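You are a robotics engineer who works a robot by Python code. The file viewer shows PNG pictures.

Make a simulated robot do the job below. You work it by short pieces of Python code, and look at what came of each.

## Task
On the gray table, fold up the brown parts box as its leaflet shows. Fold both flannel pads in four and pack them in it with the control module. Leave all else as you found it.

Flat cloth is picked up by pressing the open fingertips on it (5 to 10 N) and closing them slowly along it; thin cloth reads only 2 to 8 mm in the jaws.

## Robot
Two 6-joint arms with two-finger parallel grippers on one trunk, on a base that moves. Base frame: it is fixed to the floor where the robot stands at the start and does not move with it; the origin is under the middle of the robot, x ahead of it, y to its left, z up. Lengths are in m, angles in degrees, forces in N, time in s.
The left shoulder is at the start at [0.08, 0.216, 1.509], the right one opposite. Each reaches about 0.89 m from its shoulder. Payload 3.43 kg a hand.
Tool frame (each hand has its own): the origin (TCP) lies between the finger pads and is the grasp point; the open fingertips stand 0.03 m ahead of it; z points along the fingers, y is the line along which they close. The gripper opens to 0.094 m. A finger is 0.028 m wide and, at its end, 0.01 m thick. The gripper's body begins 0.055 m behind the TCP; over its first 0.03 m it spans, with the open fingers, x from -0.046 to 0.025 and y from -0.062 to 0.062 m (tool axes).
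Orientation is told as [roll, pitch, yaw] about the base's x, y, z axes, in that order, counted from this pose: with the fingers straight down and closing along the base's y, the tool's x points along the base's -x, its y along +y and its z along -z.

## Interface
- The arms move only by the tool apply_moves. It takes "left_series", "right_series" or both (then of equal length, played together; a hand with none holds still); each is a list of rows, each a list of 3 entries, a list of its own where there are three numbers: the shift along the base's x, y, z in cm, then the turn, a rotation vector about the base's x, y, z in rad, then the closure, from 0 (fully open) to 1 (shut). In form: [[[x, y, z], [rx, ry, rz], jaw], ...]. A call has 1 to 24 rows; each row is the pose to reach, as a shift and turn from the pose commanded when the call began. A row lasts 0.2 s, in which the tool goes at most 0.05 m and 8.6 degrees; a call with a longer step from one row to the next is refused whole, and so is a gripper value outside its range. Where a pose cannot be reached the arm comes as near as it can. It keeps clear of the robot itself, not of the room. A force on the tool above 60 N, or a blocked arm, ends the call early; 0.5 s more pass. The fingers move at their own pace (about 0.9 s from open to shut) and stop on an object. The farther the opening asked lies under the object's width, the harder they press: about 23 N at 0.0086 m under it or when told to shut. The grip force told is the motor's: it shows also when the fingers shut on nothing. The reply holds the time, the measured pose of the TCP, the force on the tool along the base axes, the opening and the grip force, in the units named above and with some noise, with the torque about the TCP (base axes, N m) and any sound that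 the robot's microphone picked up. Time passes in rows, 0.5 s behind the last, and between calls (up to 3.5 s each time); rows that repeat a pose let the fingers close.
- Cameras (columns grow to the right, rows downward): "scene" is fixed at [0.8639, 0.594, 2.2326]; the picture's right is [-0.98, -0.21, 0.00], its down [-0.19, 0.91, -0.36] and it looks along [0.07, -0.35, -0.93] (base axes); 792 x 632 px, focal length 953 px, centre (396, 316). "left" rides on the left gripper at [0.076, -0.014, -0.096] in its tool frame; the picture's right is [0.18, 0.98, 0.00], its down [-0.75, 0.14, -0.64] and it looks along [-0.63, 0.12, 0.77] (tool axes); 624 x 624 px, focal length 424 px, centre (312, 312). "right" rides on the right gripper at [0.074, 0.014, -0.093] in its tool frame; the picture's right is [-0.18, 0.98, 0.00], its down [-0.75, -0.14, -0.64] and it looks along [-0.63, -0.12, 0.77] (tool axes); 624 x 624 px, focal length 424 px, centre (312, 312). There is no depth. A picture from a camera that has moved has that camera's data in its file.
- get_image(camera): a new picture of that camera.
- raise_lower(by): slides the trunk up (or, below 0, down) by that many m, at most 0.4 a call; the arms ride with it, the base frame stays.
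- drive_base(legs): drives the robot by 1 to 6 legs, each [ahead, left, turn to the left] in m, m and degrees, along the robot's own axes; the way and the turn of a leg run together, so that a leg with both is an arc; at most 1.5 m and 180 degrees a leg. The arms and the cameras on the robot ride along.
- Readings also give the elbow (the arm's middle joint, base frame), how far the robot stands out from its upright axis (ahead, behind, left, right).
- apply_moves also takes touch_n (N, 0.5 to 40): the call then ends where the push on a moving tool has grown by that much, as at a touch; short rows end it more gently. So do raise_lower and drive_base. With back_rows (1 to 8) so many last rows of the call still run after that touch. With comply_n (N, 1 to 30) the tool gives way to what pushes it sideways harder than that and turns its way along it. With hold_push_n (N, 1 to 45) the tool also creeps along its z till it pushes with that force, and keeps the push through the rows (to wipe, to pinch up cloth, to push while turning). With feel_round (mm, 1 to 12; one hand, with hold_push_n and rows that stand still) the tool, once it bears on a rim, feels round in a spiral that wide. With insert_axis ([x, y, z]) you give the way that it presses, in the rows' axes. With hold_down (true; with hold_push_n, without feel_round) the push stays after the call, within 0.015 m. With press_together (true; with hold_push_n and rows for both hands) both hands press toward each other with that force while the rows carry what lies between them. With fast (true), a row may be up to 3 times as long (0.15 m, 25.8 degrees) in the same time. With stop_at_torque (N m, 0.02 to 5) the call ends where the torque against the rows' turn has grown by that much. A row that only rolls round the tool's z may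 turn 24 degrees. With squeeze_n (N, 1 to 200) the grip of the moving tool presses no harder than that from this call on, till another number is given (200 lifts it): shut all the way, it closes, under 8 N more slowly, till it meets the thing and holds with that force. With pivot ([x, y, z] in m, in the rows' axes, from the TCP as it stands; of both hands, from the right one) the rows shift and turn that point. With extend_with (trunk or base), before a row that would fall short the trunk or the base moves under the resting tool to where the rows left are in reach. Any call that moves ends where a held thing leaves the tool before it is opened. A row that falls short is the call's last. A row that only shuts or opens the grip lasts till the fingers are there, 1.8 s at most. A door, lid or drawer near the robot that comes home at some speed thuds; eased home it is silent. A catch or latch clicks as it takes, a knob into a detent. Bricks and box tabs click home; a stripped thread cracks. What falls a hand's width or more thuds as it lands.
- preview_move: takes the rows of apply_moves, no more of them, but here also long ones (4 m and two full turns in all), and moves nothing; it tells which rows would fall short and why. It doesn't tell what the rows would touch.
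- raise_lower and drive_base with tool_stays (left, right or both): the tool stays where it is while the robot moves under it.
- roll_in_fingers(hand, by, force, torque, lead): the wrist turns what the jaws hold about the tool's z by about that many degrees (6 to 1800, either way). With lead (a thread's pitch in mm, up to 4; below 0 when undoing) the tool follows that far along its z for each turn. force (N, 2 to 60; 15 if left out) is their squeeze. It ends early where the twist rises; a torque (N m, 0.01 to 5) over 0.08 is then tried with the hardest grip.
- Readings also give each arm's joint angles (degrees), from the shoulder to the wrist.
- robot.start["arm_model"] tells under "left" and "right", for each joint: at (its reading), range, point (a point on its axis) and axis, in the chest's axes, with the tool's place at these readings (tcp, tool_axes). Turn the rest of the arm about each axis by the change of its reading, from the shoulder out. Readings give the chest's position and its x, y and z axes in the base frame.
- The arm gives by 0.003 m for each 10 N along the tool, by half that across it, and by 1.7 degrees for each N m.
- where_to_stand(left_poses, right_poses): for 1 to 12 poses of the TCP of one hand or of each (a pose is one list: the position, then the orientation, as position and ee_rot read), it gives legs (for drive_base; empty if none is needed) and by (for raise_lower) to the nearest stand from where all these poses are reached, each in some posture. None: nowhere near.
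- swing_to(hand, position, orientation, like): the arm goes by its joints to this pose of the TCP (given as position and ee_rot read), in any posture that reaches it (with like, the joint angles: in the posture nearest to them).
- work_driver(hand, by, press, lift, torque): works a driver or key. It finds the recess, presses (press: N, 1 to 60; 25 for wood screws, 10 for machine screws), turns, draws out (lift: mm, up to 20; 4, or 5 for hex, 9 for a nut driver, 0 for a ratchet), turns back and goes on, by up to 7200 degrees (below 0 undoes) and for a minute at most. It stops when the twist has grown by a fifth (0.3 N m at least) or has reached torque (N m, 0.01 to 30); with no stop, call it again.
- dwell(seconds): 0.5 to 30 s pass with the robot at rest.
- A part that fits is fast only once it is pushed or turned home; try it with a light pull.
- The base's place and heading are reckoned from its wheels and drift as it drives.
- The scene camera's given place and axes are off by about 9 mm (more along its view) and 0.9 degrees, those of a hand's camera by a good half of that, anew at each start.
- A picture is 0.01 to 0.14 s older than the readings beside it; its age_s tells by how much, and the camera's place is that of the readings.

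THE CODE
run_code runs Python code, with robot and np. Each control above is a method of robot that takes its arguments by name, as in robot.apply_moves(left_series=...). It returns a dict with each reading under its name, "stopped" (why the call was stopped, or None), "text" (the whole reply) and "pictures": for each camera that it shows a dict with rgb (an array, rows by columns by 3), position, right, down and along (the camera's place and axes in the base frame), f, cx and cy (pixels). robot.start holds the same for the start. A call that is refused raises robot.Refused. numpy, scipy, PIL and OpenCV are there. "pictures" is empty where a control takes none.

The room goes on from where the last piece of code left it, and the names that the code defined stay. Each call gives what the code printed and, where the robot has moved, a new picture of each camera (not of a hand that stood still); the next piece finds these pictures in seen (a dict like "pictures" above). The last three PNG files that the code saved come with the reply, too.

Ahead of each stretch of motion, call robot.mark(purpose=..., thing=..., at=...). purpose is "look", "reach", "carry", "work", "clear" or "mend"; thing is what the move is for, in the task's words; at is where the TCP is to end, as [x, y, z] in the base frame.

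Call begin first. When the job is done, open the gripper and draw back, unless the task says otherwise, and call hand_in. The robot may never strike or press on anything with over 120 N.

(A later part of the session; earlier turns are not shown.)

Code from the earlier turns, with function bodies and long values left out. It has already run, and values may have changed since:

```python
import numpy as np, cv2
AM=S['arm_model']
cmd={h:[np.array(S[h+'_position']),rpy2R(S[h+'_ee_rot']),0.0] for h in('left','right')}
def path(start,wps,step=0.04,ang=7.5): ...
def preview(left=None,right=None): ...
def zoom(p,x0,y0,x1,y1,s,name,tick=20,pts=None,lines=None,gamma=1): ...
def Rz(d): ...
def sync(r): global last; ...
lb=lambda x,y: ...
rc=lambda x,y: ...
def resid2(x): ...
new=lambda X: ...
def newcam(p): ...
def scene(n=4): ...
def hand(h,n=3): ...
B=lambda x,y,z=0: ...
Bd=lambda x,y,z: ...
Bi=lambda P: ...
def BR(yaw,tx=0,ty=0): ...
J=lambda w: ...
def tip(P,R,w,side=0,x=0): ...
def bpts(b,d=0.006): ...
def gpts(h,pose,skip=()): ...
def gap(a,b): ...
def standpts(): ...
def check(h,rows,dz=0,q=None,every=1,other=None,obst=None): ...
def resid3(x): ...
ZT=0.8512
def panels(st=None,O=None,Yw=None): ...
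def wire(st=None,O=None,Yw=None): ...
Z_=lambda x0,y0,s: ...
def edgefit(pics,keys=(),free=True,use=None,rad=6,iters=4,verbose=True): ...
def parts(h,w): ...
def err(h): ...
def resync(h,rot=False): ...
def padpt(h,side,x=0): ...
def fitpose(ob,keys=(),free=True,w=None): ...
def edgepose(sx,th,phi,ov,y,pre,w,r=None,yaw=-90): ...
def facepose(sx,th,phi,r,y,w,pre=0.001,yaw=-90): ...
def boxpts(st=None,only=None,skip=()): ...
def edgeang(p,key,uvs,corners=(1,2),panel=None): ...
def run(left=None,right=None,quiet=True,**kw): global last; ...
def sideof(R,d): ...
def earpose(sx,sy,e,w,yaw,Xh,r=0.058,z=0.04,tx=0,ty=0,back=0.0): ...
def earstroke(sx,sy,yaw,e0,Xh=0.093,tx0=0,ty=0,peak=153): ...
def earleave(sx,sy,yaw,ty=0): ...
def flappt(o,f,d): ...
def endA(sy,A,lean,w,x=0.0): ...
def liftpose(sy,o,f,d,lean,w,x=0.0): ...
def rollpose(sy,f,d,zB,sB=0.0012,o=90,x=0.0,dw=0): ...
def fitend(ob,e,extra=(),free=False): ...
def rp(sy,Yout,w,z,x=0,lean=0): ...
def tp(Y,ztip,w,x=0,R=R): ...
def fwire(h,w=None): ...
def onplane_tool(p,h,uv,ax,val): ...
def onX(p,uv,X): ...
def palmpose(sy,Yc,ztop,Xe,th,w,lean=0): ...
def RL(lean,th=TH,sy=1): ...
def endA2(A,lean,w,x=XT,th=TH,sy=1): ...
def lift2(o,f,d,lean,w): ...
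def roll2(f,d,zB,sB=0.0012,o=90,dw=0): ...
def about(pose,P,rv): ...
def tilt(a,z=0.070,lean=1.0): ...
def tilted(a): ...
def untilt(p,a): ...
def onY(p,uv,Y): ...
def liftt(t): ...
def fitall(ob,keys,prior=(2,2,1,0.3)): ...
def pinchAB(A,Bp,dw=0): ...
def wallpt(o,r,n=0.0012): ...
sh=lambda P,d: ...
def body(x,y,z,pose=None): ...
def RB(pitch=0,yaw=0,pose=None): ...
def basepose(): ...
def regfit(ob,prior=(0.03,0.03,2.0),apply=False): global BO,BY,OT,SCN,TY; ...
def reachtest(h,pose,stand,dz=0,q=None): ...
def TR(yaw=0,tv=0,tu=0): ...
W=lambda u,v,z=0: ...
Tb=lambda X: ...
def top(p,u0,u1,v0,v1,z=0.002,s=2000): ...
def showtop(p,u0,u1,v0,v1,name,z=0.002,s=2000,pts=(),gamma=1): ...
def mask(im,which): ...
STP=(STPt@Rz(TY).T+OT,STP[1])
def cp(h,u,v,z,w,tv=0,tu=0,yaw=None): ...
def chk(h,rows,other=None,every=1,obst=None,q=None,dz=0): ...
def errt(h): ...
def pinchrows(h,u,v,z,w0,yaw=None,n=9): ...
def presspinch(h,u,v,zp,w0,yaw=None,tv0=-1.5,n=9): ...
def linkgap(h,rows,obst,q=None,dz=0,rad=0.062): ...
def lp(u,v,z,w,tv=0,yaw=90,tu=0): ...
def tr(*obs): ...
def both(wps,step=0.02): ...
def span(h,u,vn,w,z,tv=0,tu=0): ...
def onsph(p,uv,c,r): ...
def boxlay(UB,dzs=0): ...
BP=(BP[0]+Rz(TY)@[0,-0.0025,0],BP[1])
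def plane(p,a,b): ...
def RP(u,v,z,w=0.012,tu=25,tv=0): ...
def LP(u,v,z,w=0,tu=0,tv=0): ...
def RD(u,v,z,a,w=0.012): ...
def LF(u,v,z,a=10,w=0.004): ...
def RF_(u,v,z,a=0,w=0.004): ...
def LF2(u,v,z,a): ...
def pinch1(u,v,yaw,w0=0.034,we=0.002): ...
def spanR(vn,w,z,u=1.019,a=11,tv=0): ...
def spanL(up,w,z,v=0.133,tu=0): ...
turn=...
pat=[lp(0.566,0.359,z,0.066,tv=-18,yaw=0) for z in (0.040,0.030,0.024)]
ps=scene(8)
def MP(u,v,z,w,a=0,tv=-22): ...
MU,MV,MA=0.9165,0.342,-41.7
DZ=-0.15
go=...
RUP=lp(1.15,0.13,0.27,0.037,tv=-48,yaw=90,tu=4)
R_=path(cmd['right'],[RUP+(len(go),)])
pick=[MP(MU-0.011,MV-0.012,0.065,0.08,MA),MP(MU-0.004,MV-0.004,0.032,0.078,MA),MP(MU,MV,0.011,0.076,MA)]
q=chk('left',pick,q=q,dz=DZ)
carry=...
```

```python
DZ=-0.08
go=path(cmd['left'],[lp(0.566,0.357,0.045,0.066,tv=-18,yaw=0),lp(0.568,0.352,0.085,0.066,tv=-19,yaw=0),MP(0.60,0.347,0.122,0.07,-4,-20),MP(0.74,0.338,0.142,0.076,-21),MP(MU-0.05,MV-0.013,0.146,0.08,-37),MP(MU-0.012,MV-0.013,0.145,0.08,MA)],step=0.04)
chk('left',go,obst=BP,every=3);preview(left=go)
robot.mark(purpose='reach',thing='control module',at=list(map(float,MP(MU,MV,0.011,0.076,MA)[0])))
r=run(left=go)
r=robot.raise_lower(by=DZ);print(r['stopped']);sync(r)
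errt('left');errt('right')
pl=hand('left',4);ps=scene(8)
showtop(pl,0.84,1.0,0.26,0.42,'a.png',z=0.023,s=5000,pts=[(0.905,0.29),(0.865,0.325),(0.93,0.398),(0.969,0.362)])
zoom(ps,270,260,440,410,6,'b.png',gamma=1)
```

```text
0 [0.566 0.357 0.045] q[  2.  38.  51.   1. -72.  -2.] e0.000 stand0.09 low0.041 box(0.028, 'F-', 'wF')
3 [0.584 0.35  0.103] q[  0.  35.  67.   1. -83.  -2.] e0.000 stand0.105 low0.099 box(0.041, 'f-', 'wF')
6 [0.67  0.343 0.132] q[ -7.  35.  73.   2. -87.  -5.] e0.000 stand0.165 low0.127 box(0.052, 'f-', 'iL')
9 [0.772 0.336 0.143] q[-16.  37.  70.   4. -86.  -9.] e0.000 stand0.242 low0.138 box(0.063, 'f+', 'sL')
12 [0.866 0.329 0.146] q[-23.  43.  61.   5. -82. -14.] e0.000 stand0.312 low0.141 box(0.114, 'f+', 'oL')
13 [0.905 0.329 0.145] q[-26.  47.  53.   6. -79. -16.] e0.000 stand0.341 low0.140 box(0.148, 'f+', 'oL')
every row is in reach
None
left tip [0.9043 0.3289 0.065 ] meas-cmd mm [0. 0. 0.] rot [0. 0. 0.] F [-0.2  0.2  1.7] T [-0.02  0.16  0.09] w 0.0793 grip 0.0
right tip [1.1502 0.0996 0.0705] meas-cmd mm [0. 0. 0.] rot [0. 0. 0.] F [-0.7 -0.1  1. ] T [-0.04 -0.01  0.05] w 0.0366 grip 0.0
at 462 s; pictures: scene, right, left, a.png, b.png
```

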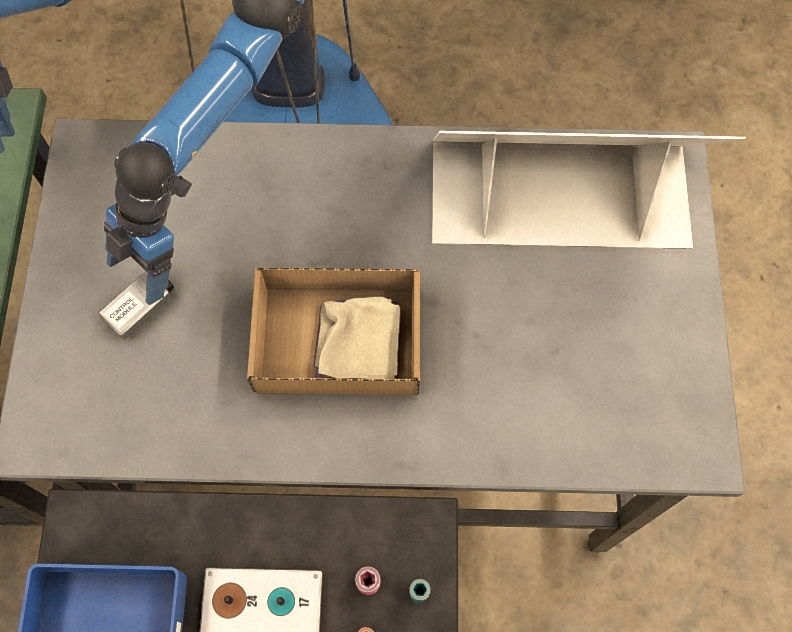

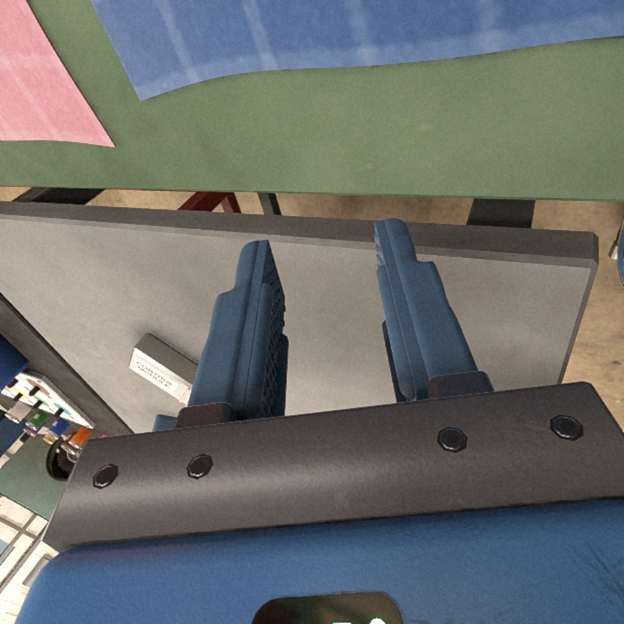

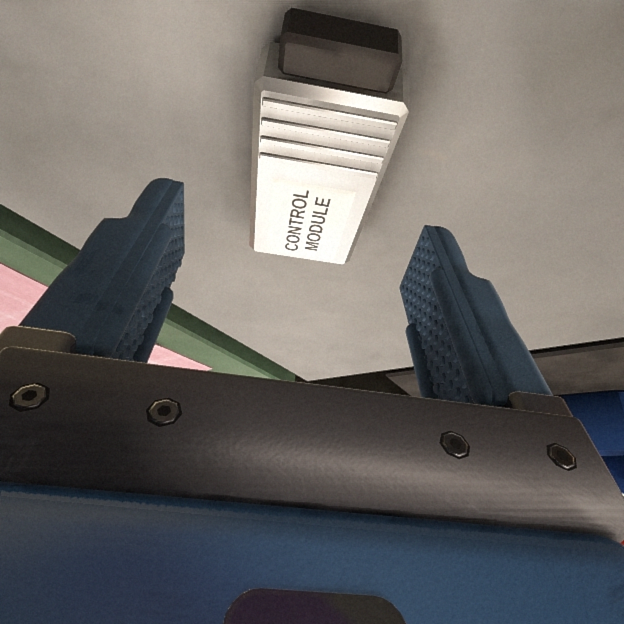

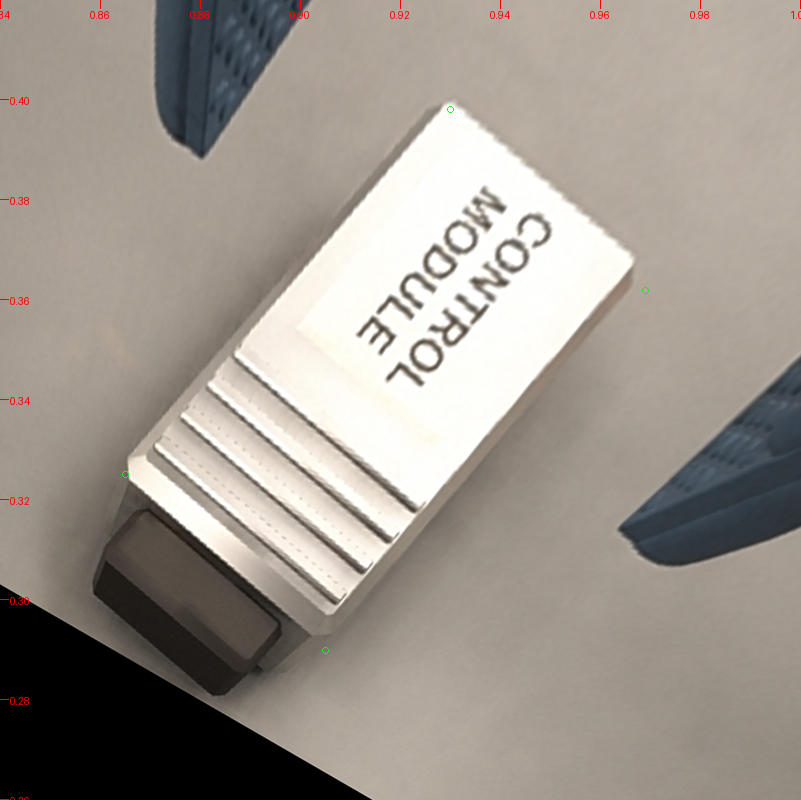

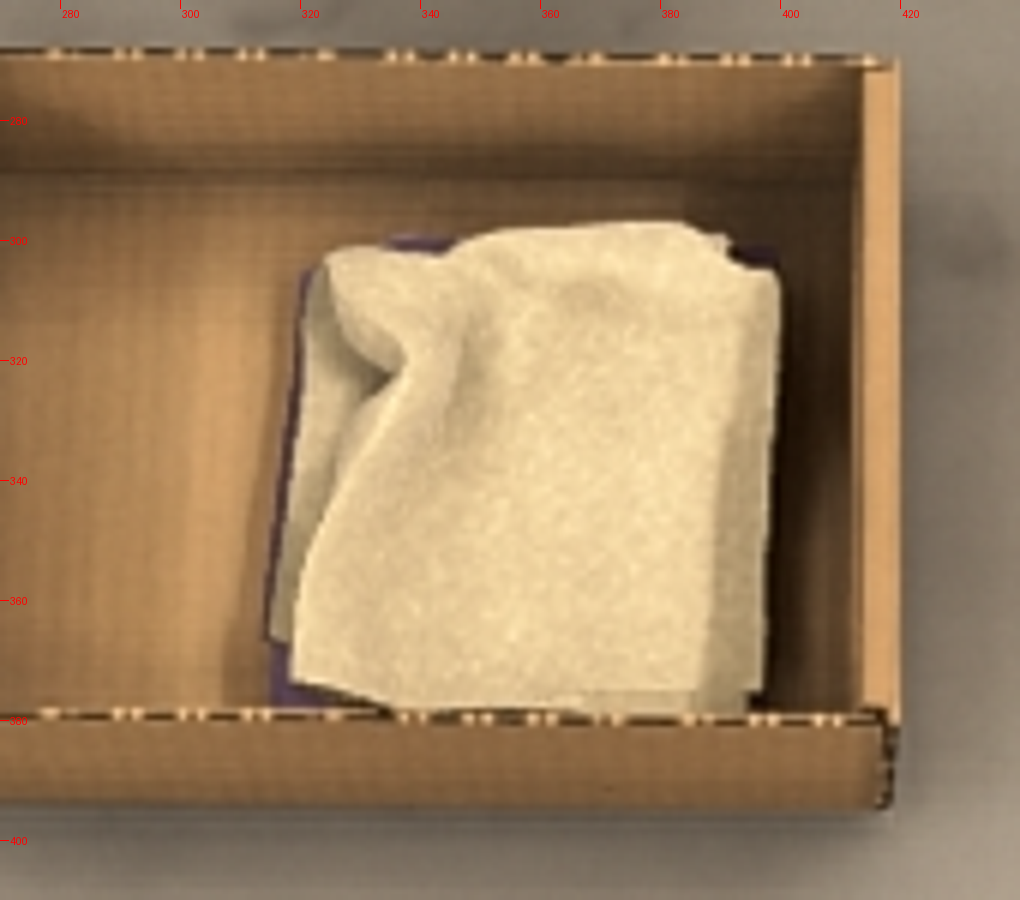

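```python
MU,MV,MA=0.916,0.344,-41
pick=[MP(MU-0.007,MV-0.008,0.045,0.078,MA),MP(MU-0.003,MV-0.003,0.025,0.075,MA),MP(MU,MV,0.013,0.071,MA),MP(MU,MV,0.011,0.066,MA),MP(MU,MV,0.011,0.0,MA)]
preview(left=pick)
r=run(left=pick);errt('left')
```

```text
every row is in reach
left tip [0.9156 0.3437 0.0106] meas-cmd mm [-0.2 -0.3 -0.3] rot [ 0.03  0.34 -0.01] F [-0.6  1.1  3.8] T [-0.23 -0.16  0.27] w 0.0546 grip 22.7
at 464 s; pictures: scene, left
```

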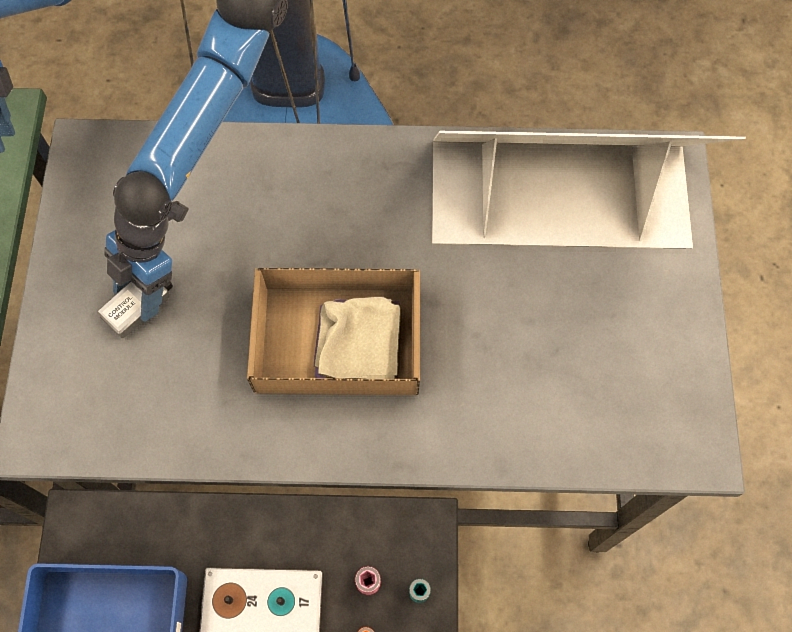

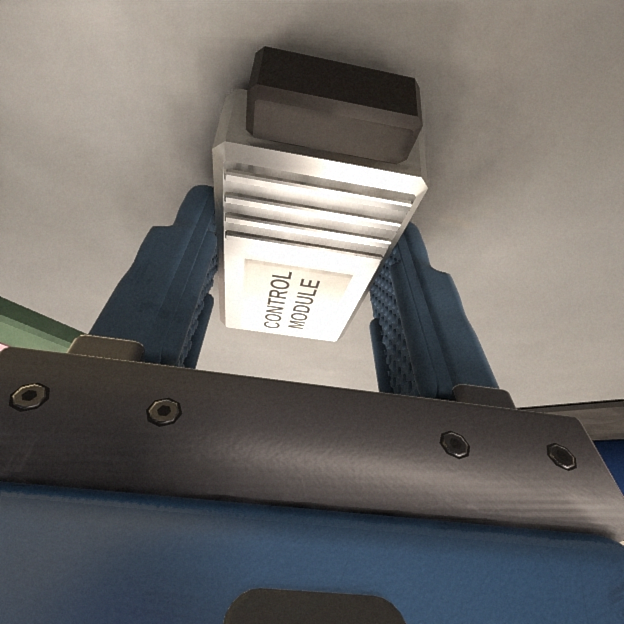

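```python
carry=path(cmd['left'],[MP(MU-0.001,MV-0.001,0.022,0,MA),MP(MU-0.006,MV-0.003,0.05,0,MA+1),MP(0.88,0.345,0.098,0,-35),MP(0.80,0.365,0.12,0,-20),MP(0.70,0.392,0.12,0,-4),MP(0.669,0.398,0.102,0,0)],step=0.032)
preview(left=carry)
robot.mark(purpose='carry',thing='control module',at=list(map(float,MP(0.667,0.399,0.015,0,0)[0])))
r=run(left=carry);errt('left')
pl=hand('left',4);ps=scene(10)
showtop(ps,0.58,0.76,0.28,0.50,'a.png',z=0.075,s=4000)
showtop(pl,0.58,0.76,0.28,0.50,'b.png',z=0.075,s=4000)
showtop(pl,0.58,0.76,0.28,0.50,'c.png',z=0.006,s=4000,gamma=0.7)
```

```text
every row is in reach
left tip [0.668  0.3974 0.1011] meas-cmd mm [-0.7 -0.6 -0.9] rot [0.1  0.37 0.23] F [-0.7  1.5 -0.1] T [-0.15  0.09  0.07] w 0.0546 grip 23.0
at 467 s; pictures: scene, left, a.png, b.png, c.png
```

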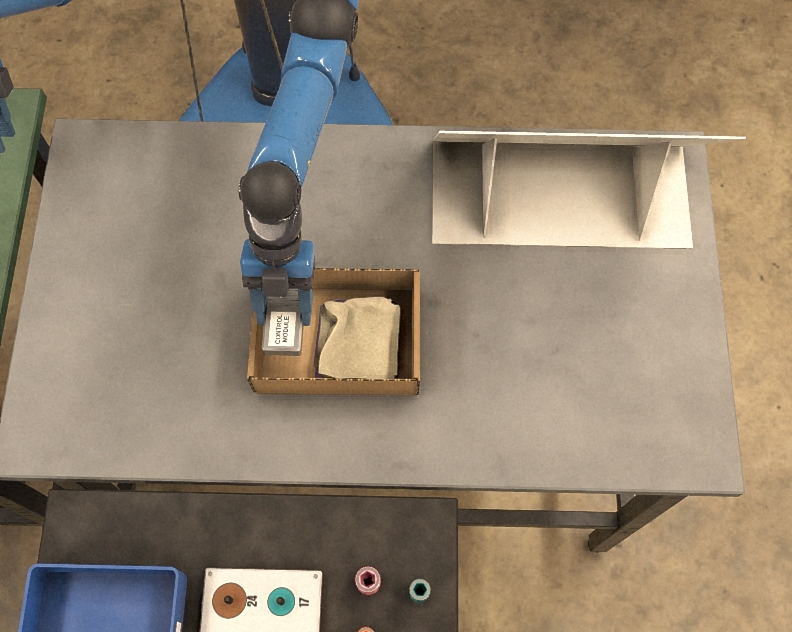

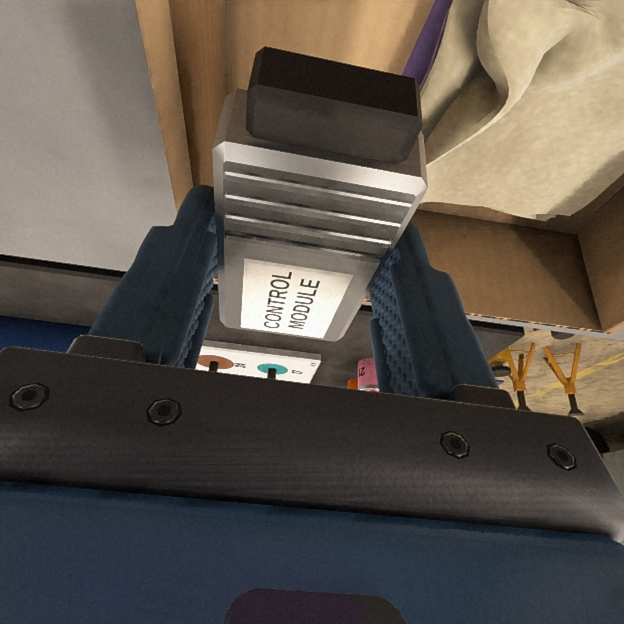

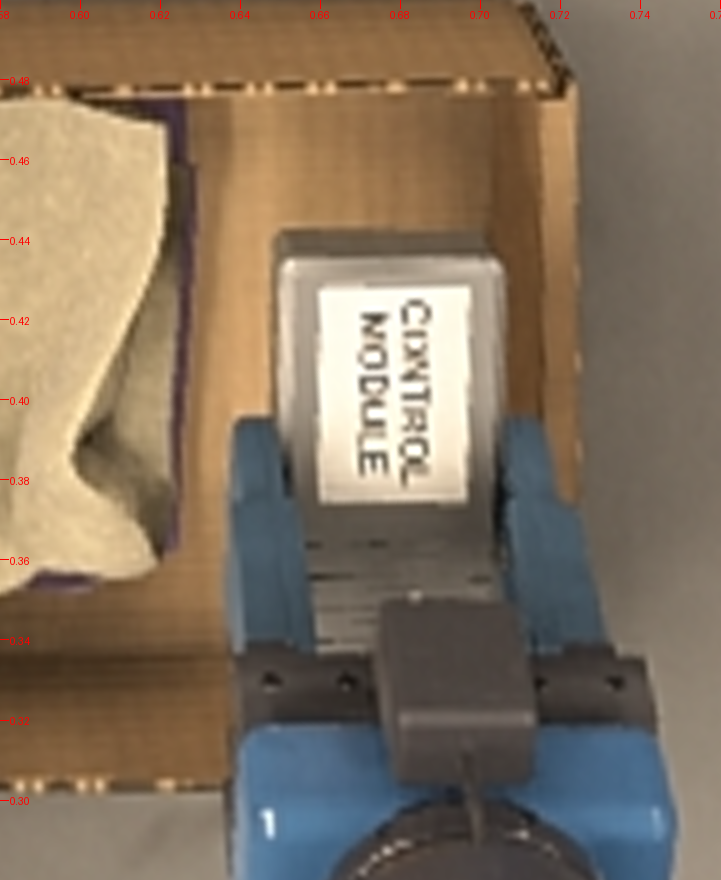

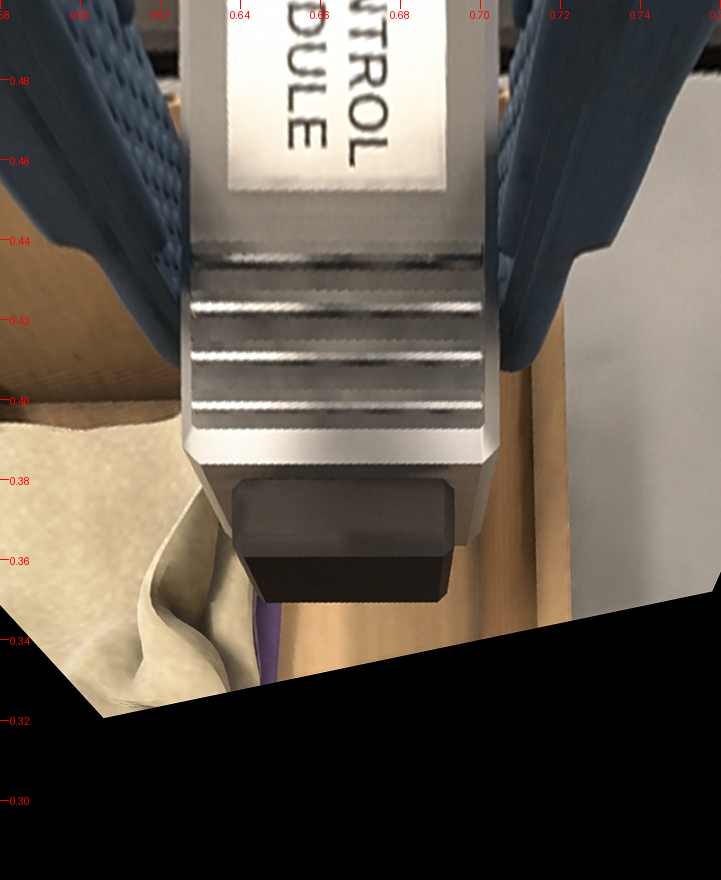

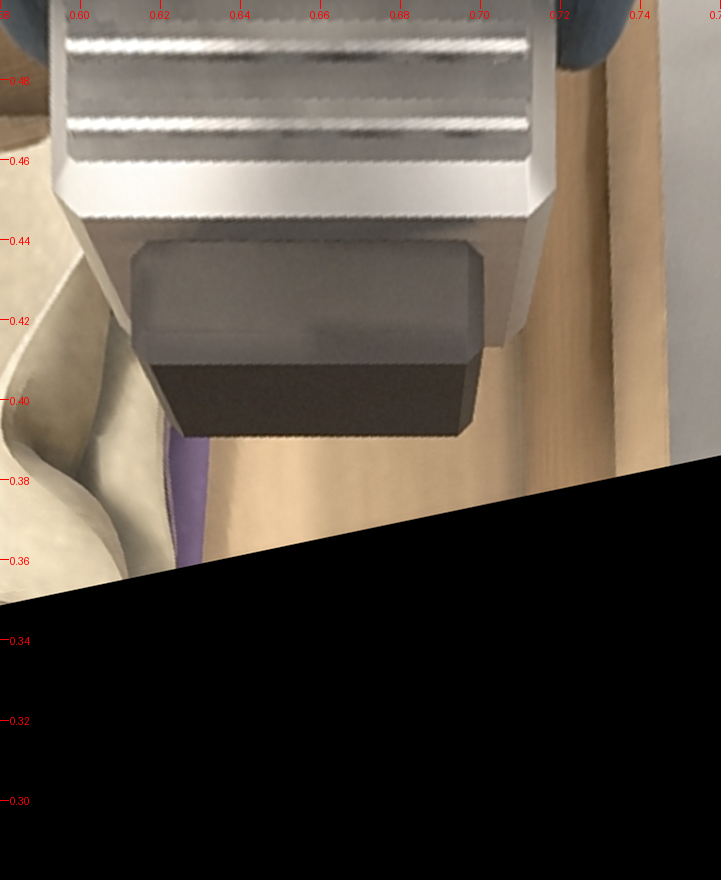

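```python
UM,VM=0.6648,0.393
rows=[MP(0.6655,0.395,0.085,0),MP(UM,VM,0.065,0),MP(UM,VM,0.045,0),MP(UM,VM,0.03,0),MP(UM,VM,0.024,0)]
r=run(left=rows);errt('left')
if not r['stopped']:
    r=run(left=[MP(UM,VM,z,0) for z in (0.019,0.016,0.0145,0.013,0.012)],touch_n=5);errt('left')
ps=scene(8);zoom(ps,235,250,430,410,5.5,'b.png',gamma=0.9)
```

```text
left tip [0.6643 0.3927 0.0238] meas-cmd mm [-0.3 -0.3 -0.2] rot [0.   0.37 0.13] F [ 0.1  0.5 -0.2] T [-0.07 -0.02  0.12] w 0.0546 grip 23.1
left tip [0.6644 0.3925 0.0137] meas-cmd mm [-0.2 -0.5  1.7] rot [-0.    0.28  0.19] F [-1.2  1.9  3. ] T [-0.25 -0.18  0.31] w 0.0546 grip 22.5
at 470 s; pictures: scene, left, b.png
```

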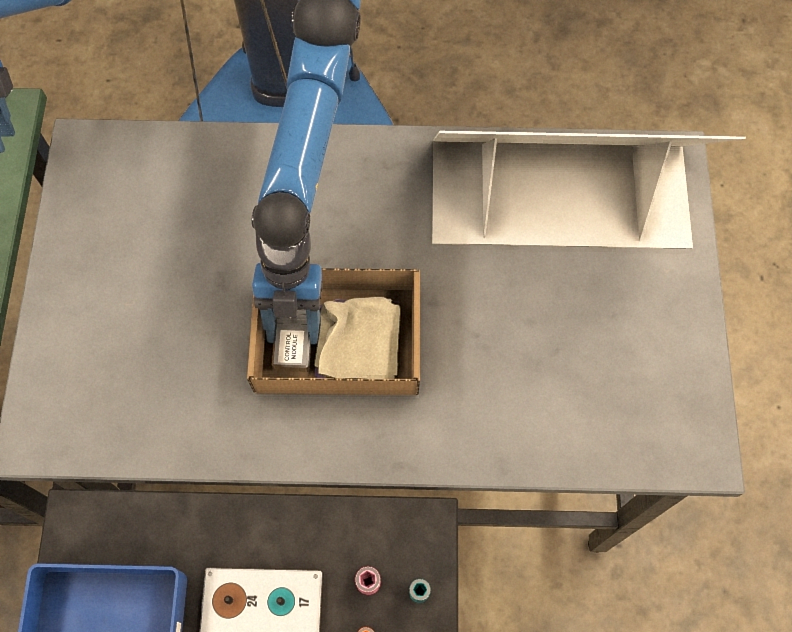

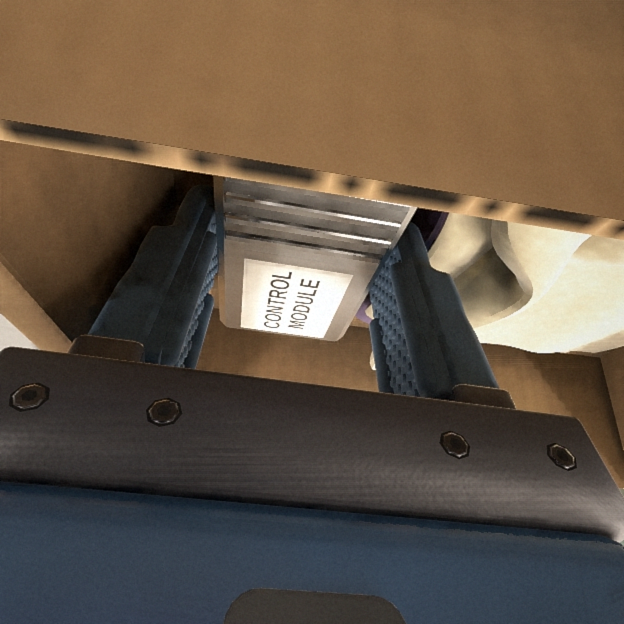

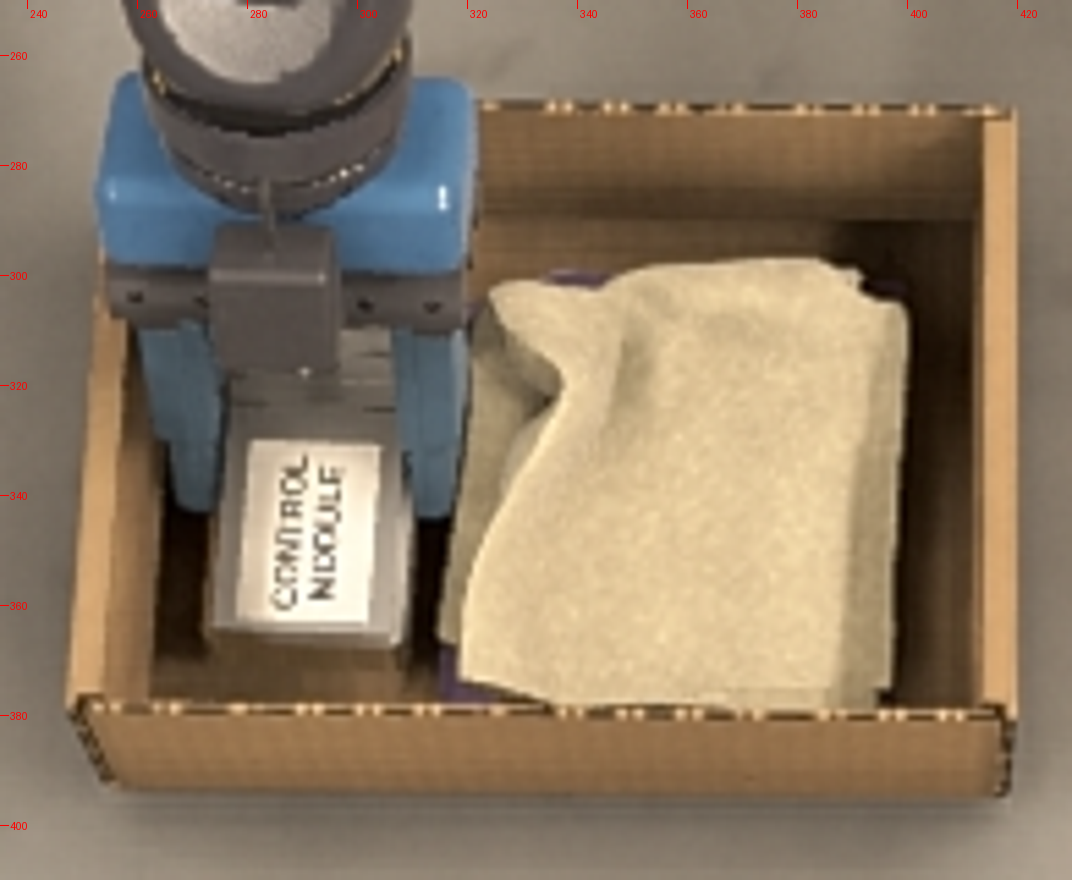

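```python
end=MP(0.66,0.25,0.16,0.09,0,-28)
robot.mark(purpose='clear',thing='control module',at=list(map(float,end[0])))
r=run(left=[MP(UM-0.0006,VM,0.0135,0.0615),MP(UM-0.0015,VM,0.0145,0.0625),MP(UM-0.0015,VM,0.016,0.0625)]);errt('left')
r=robot.raise_lower(by=0.09);print(r['stopped']);sync(r);errt('left')
rows=path(cmd['left'],[MP(0.662,0.36,0.135,0.075,0,-24),end],step=0.036)
chk('left',rows,obst=BP,every=2);preview(left=rows)
r=run(left=rows);errt('left');errt('right')
ps=scene(16);zoom(ps,235,250,435,410,5.5,'b.png',gamma=0.9)
```

```text
left tip [0.6624 0.3925 0.0155] meas-cmd mm [-0.7 -0.4 -0.5] rot [-0.1   0.28  0.19] F [-0.1  2.4  1. ] T [-0.28  0.07  0.26] w 0.0625 grip 0.1
None
left tip [0.6628 0.3924 0.1049] meas-cmd mm [0. 0. 0.] rot [0. 0. 0.] F [-1.   0.6  2.2] T [-0.12 -0.21 -0.01] w 0.0626 grip 0.1
0 [0.662 0.376 0.12 ] q[ -8.  39.  61.  -3. -77.   8.] e0.000 stand0.183 low0.114 box(0.041, 'f-', 'iL')
2 [0.662 0.333 0.141] q[ -8.  30.  80.  -4. -85.   8.] e0.000 stand0.158 low0.135 box(0.061, 'f-', 'iL')
4 [0.66  0.278 0.154] q[ -9.  21.  96.  -4. -90.   8.] e0.000 stand0.138 low0.147 box(0.084, 'f-', 'oL')
5 [0.66 0.25 0.16] q[-10.  17. 103.  -5. -92.   9.] e0.000 stand0.135 low0.153 box(0.102, 'f-', 'oL')
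every row is in reach
left tip [0.6601 0.2496 0.1612] meas-cmd mm [ 0.  -0.4  1.1] rot [ 0.2  -0.18  0.08] F [0.3 1.5 1.3] T [-0.05  0.12  0.01] w 0.0895 grip 0.1
right tip [1.1502 0.0989 0.1603] meas-cmd mm [ 0.  -0.5  0.9] rot [ 0.1   0.   -0.01] F [0.1 0.5 1.5] T [-0.23  0.04  0.01] w 0.0366 grip 0.0
at 474 s; pictures: scene, right, left, b.png
```

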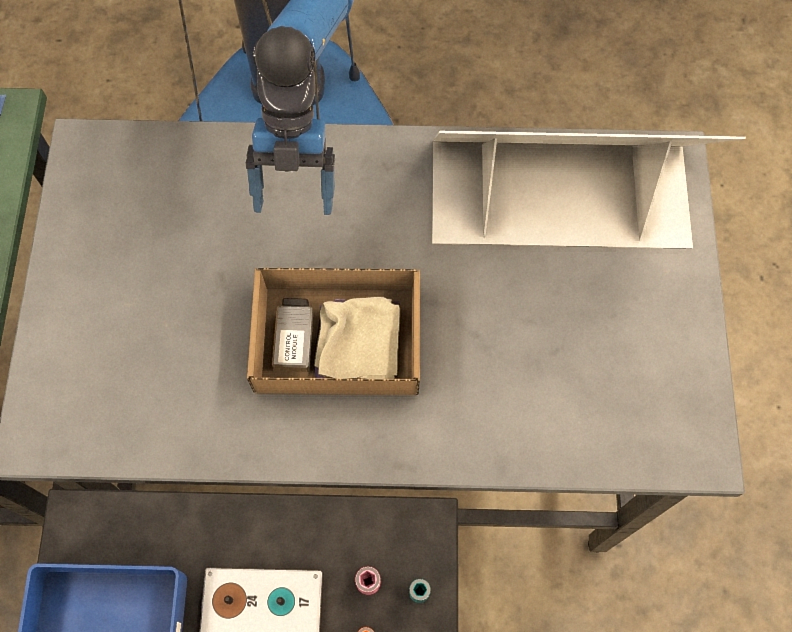

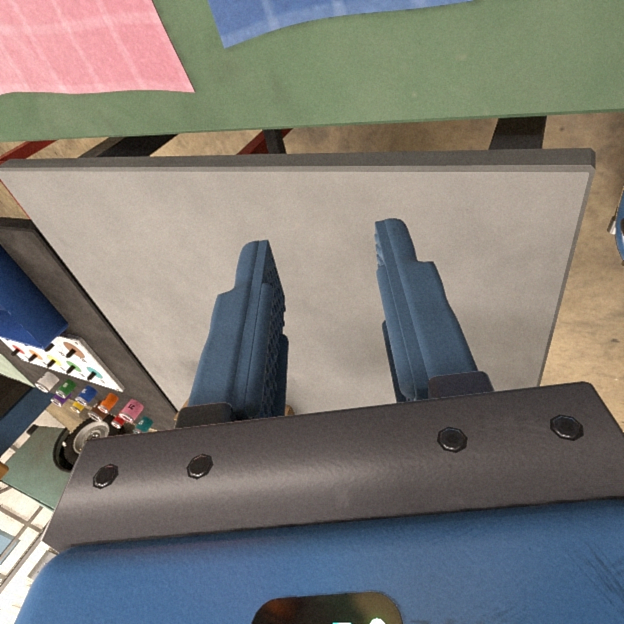

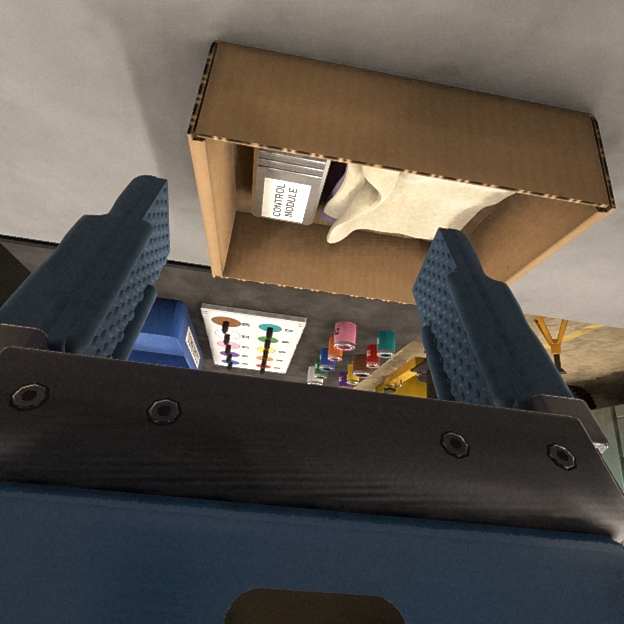

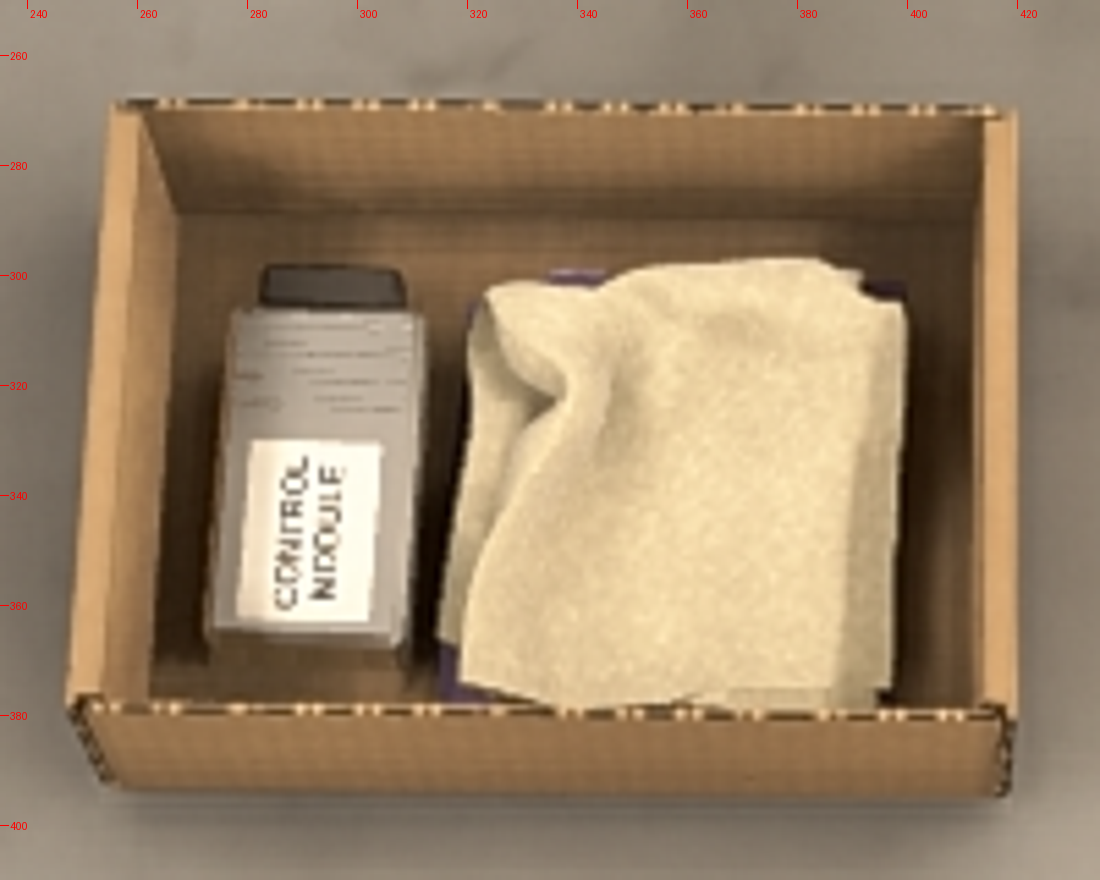

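```python
from PIL import Image
r = robot.get_image(camera="scene")
p = r["pictures"]["scene"]
im = Image.fromarray(np.asarray(p["rgb"]).astype(np.uint8))
im = im.resize((im.width*2, im.height*2), Image.LANCZOS)
im.save("final_scene.png")
for cam in ("left","right"):
    rr = robot.get_image(camera=cam)
    Image.fromarray(np.asarray(rr["pictures"][cam]["rgb"]).astype(np.uint8)).save(f"final_{cam}.png")
print(r["text"][:1500])
```

```text
taken
at 474 s; pictures: final_scene.png, final_left.png, final_right.png
```

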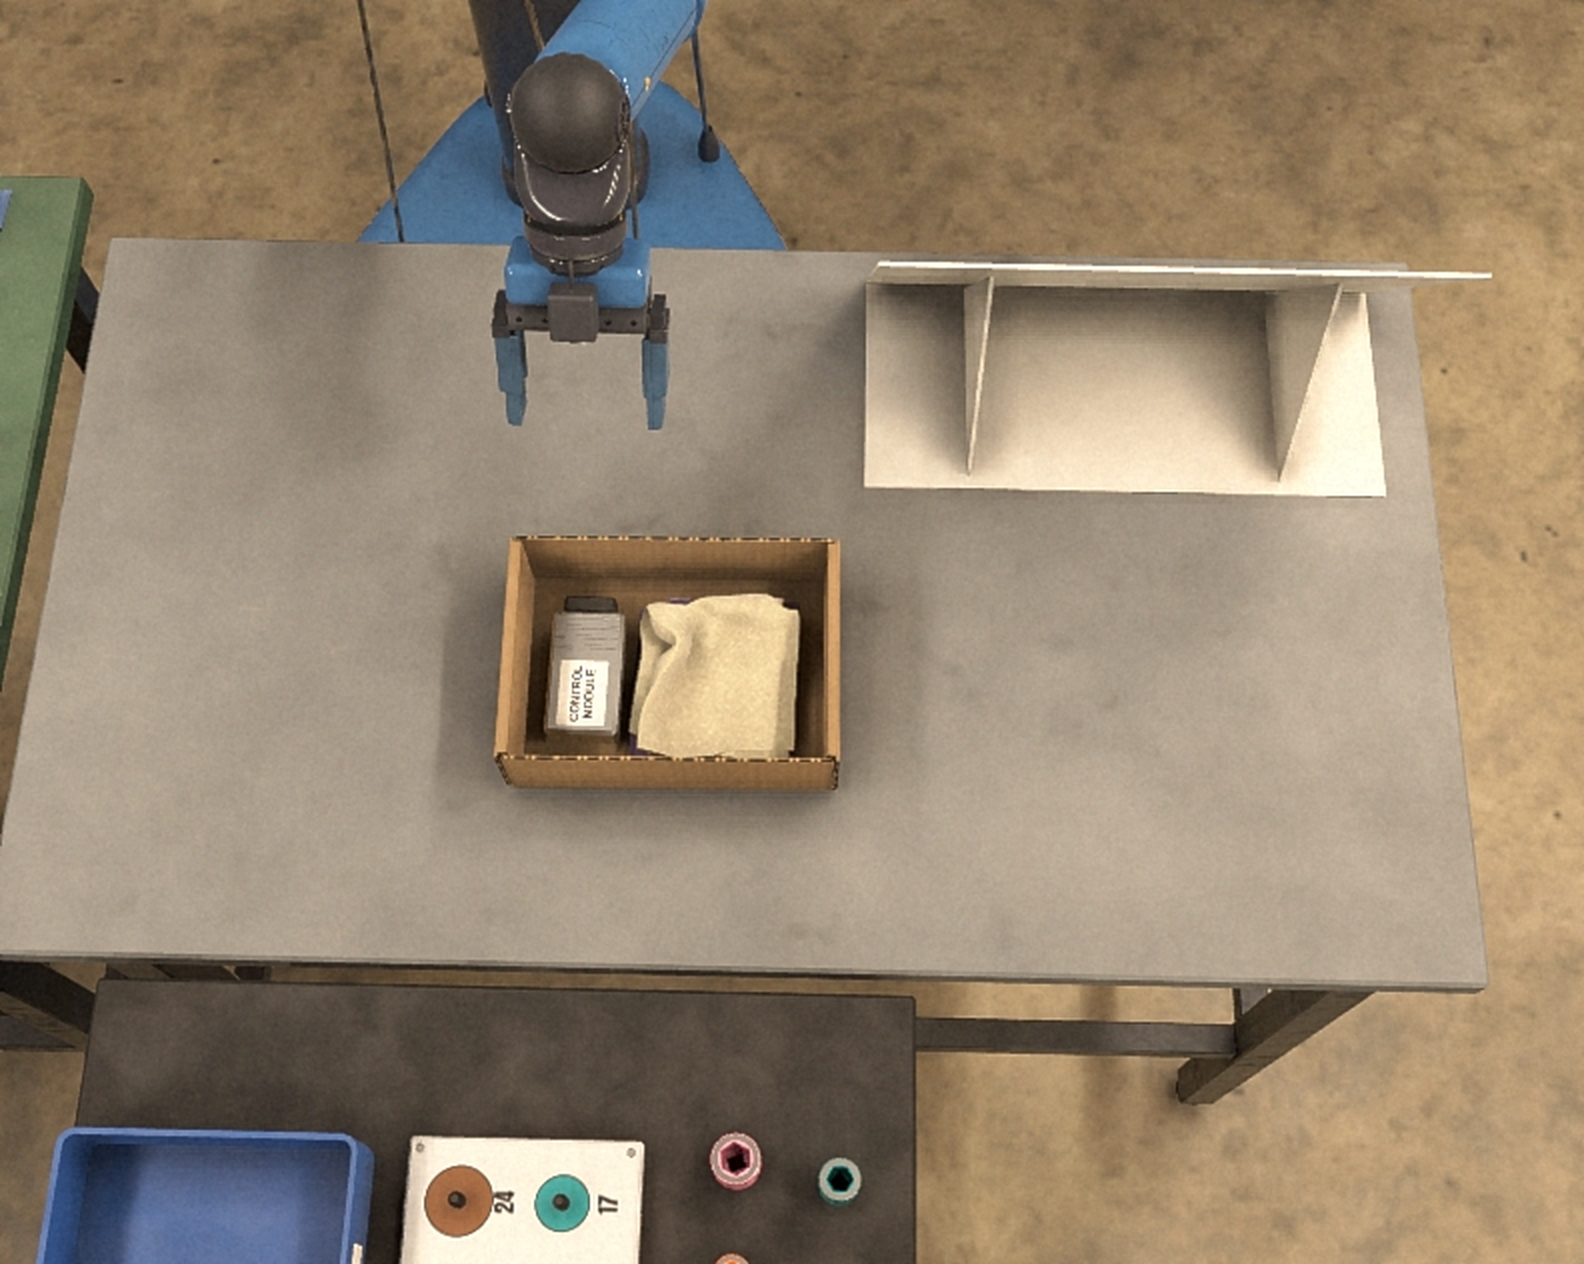

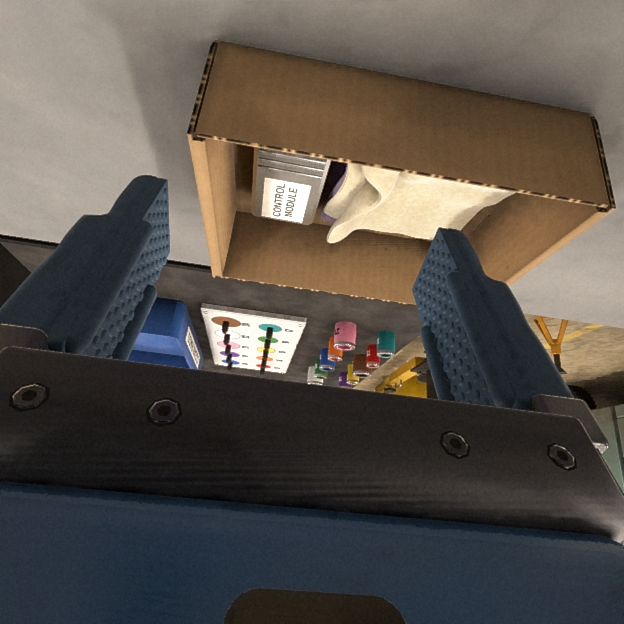

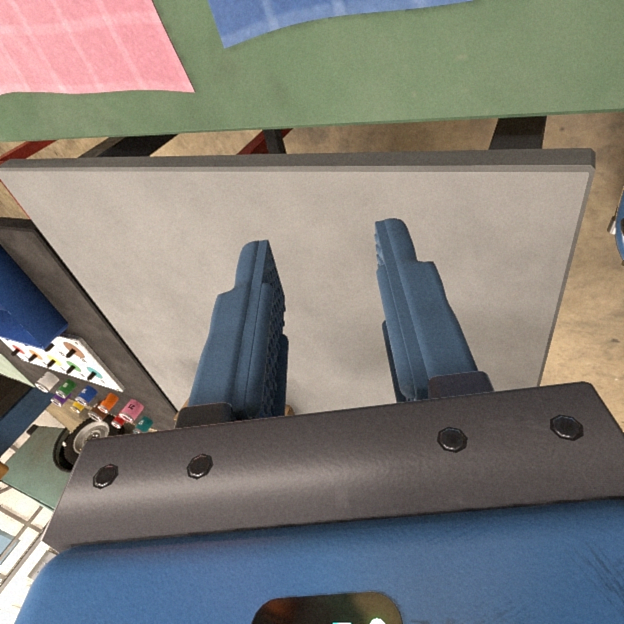

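Request:
hand_in()

```text
Handed in.
```

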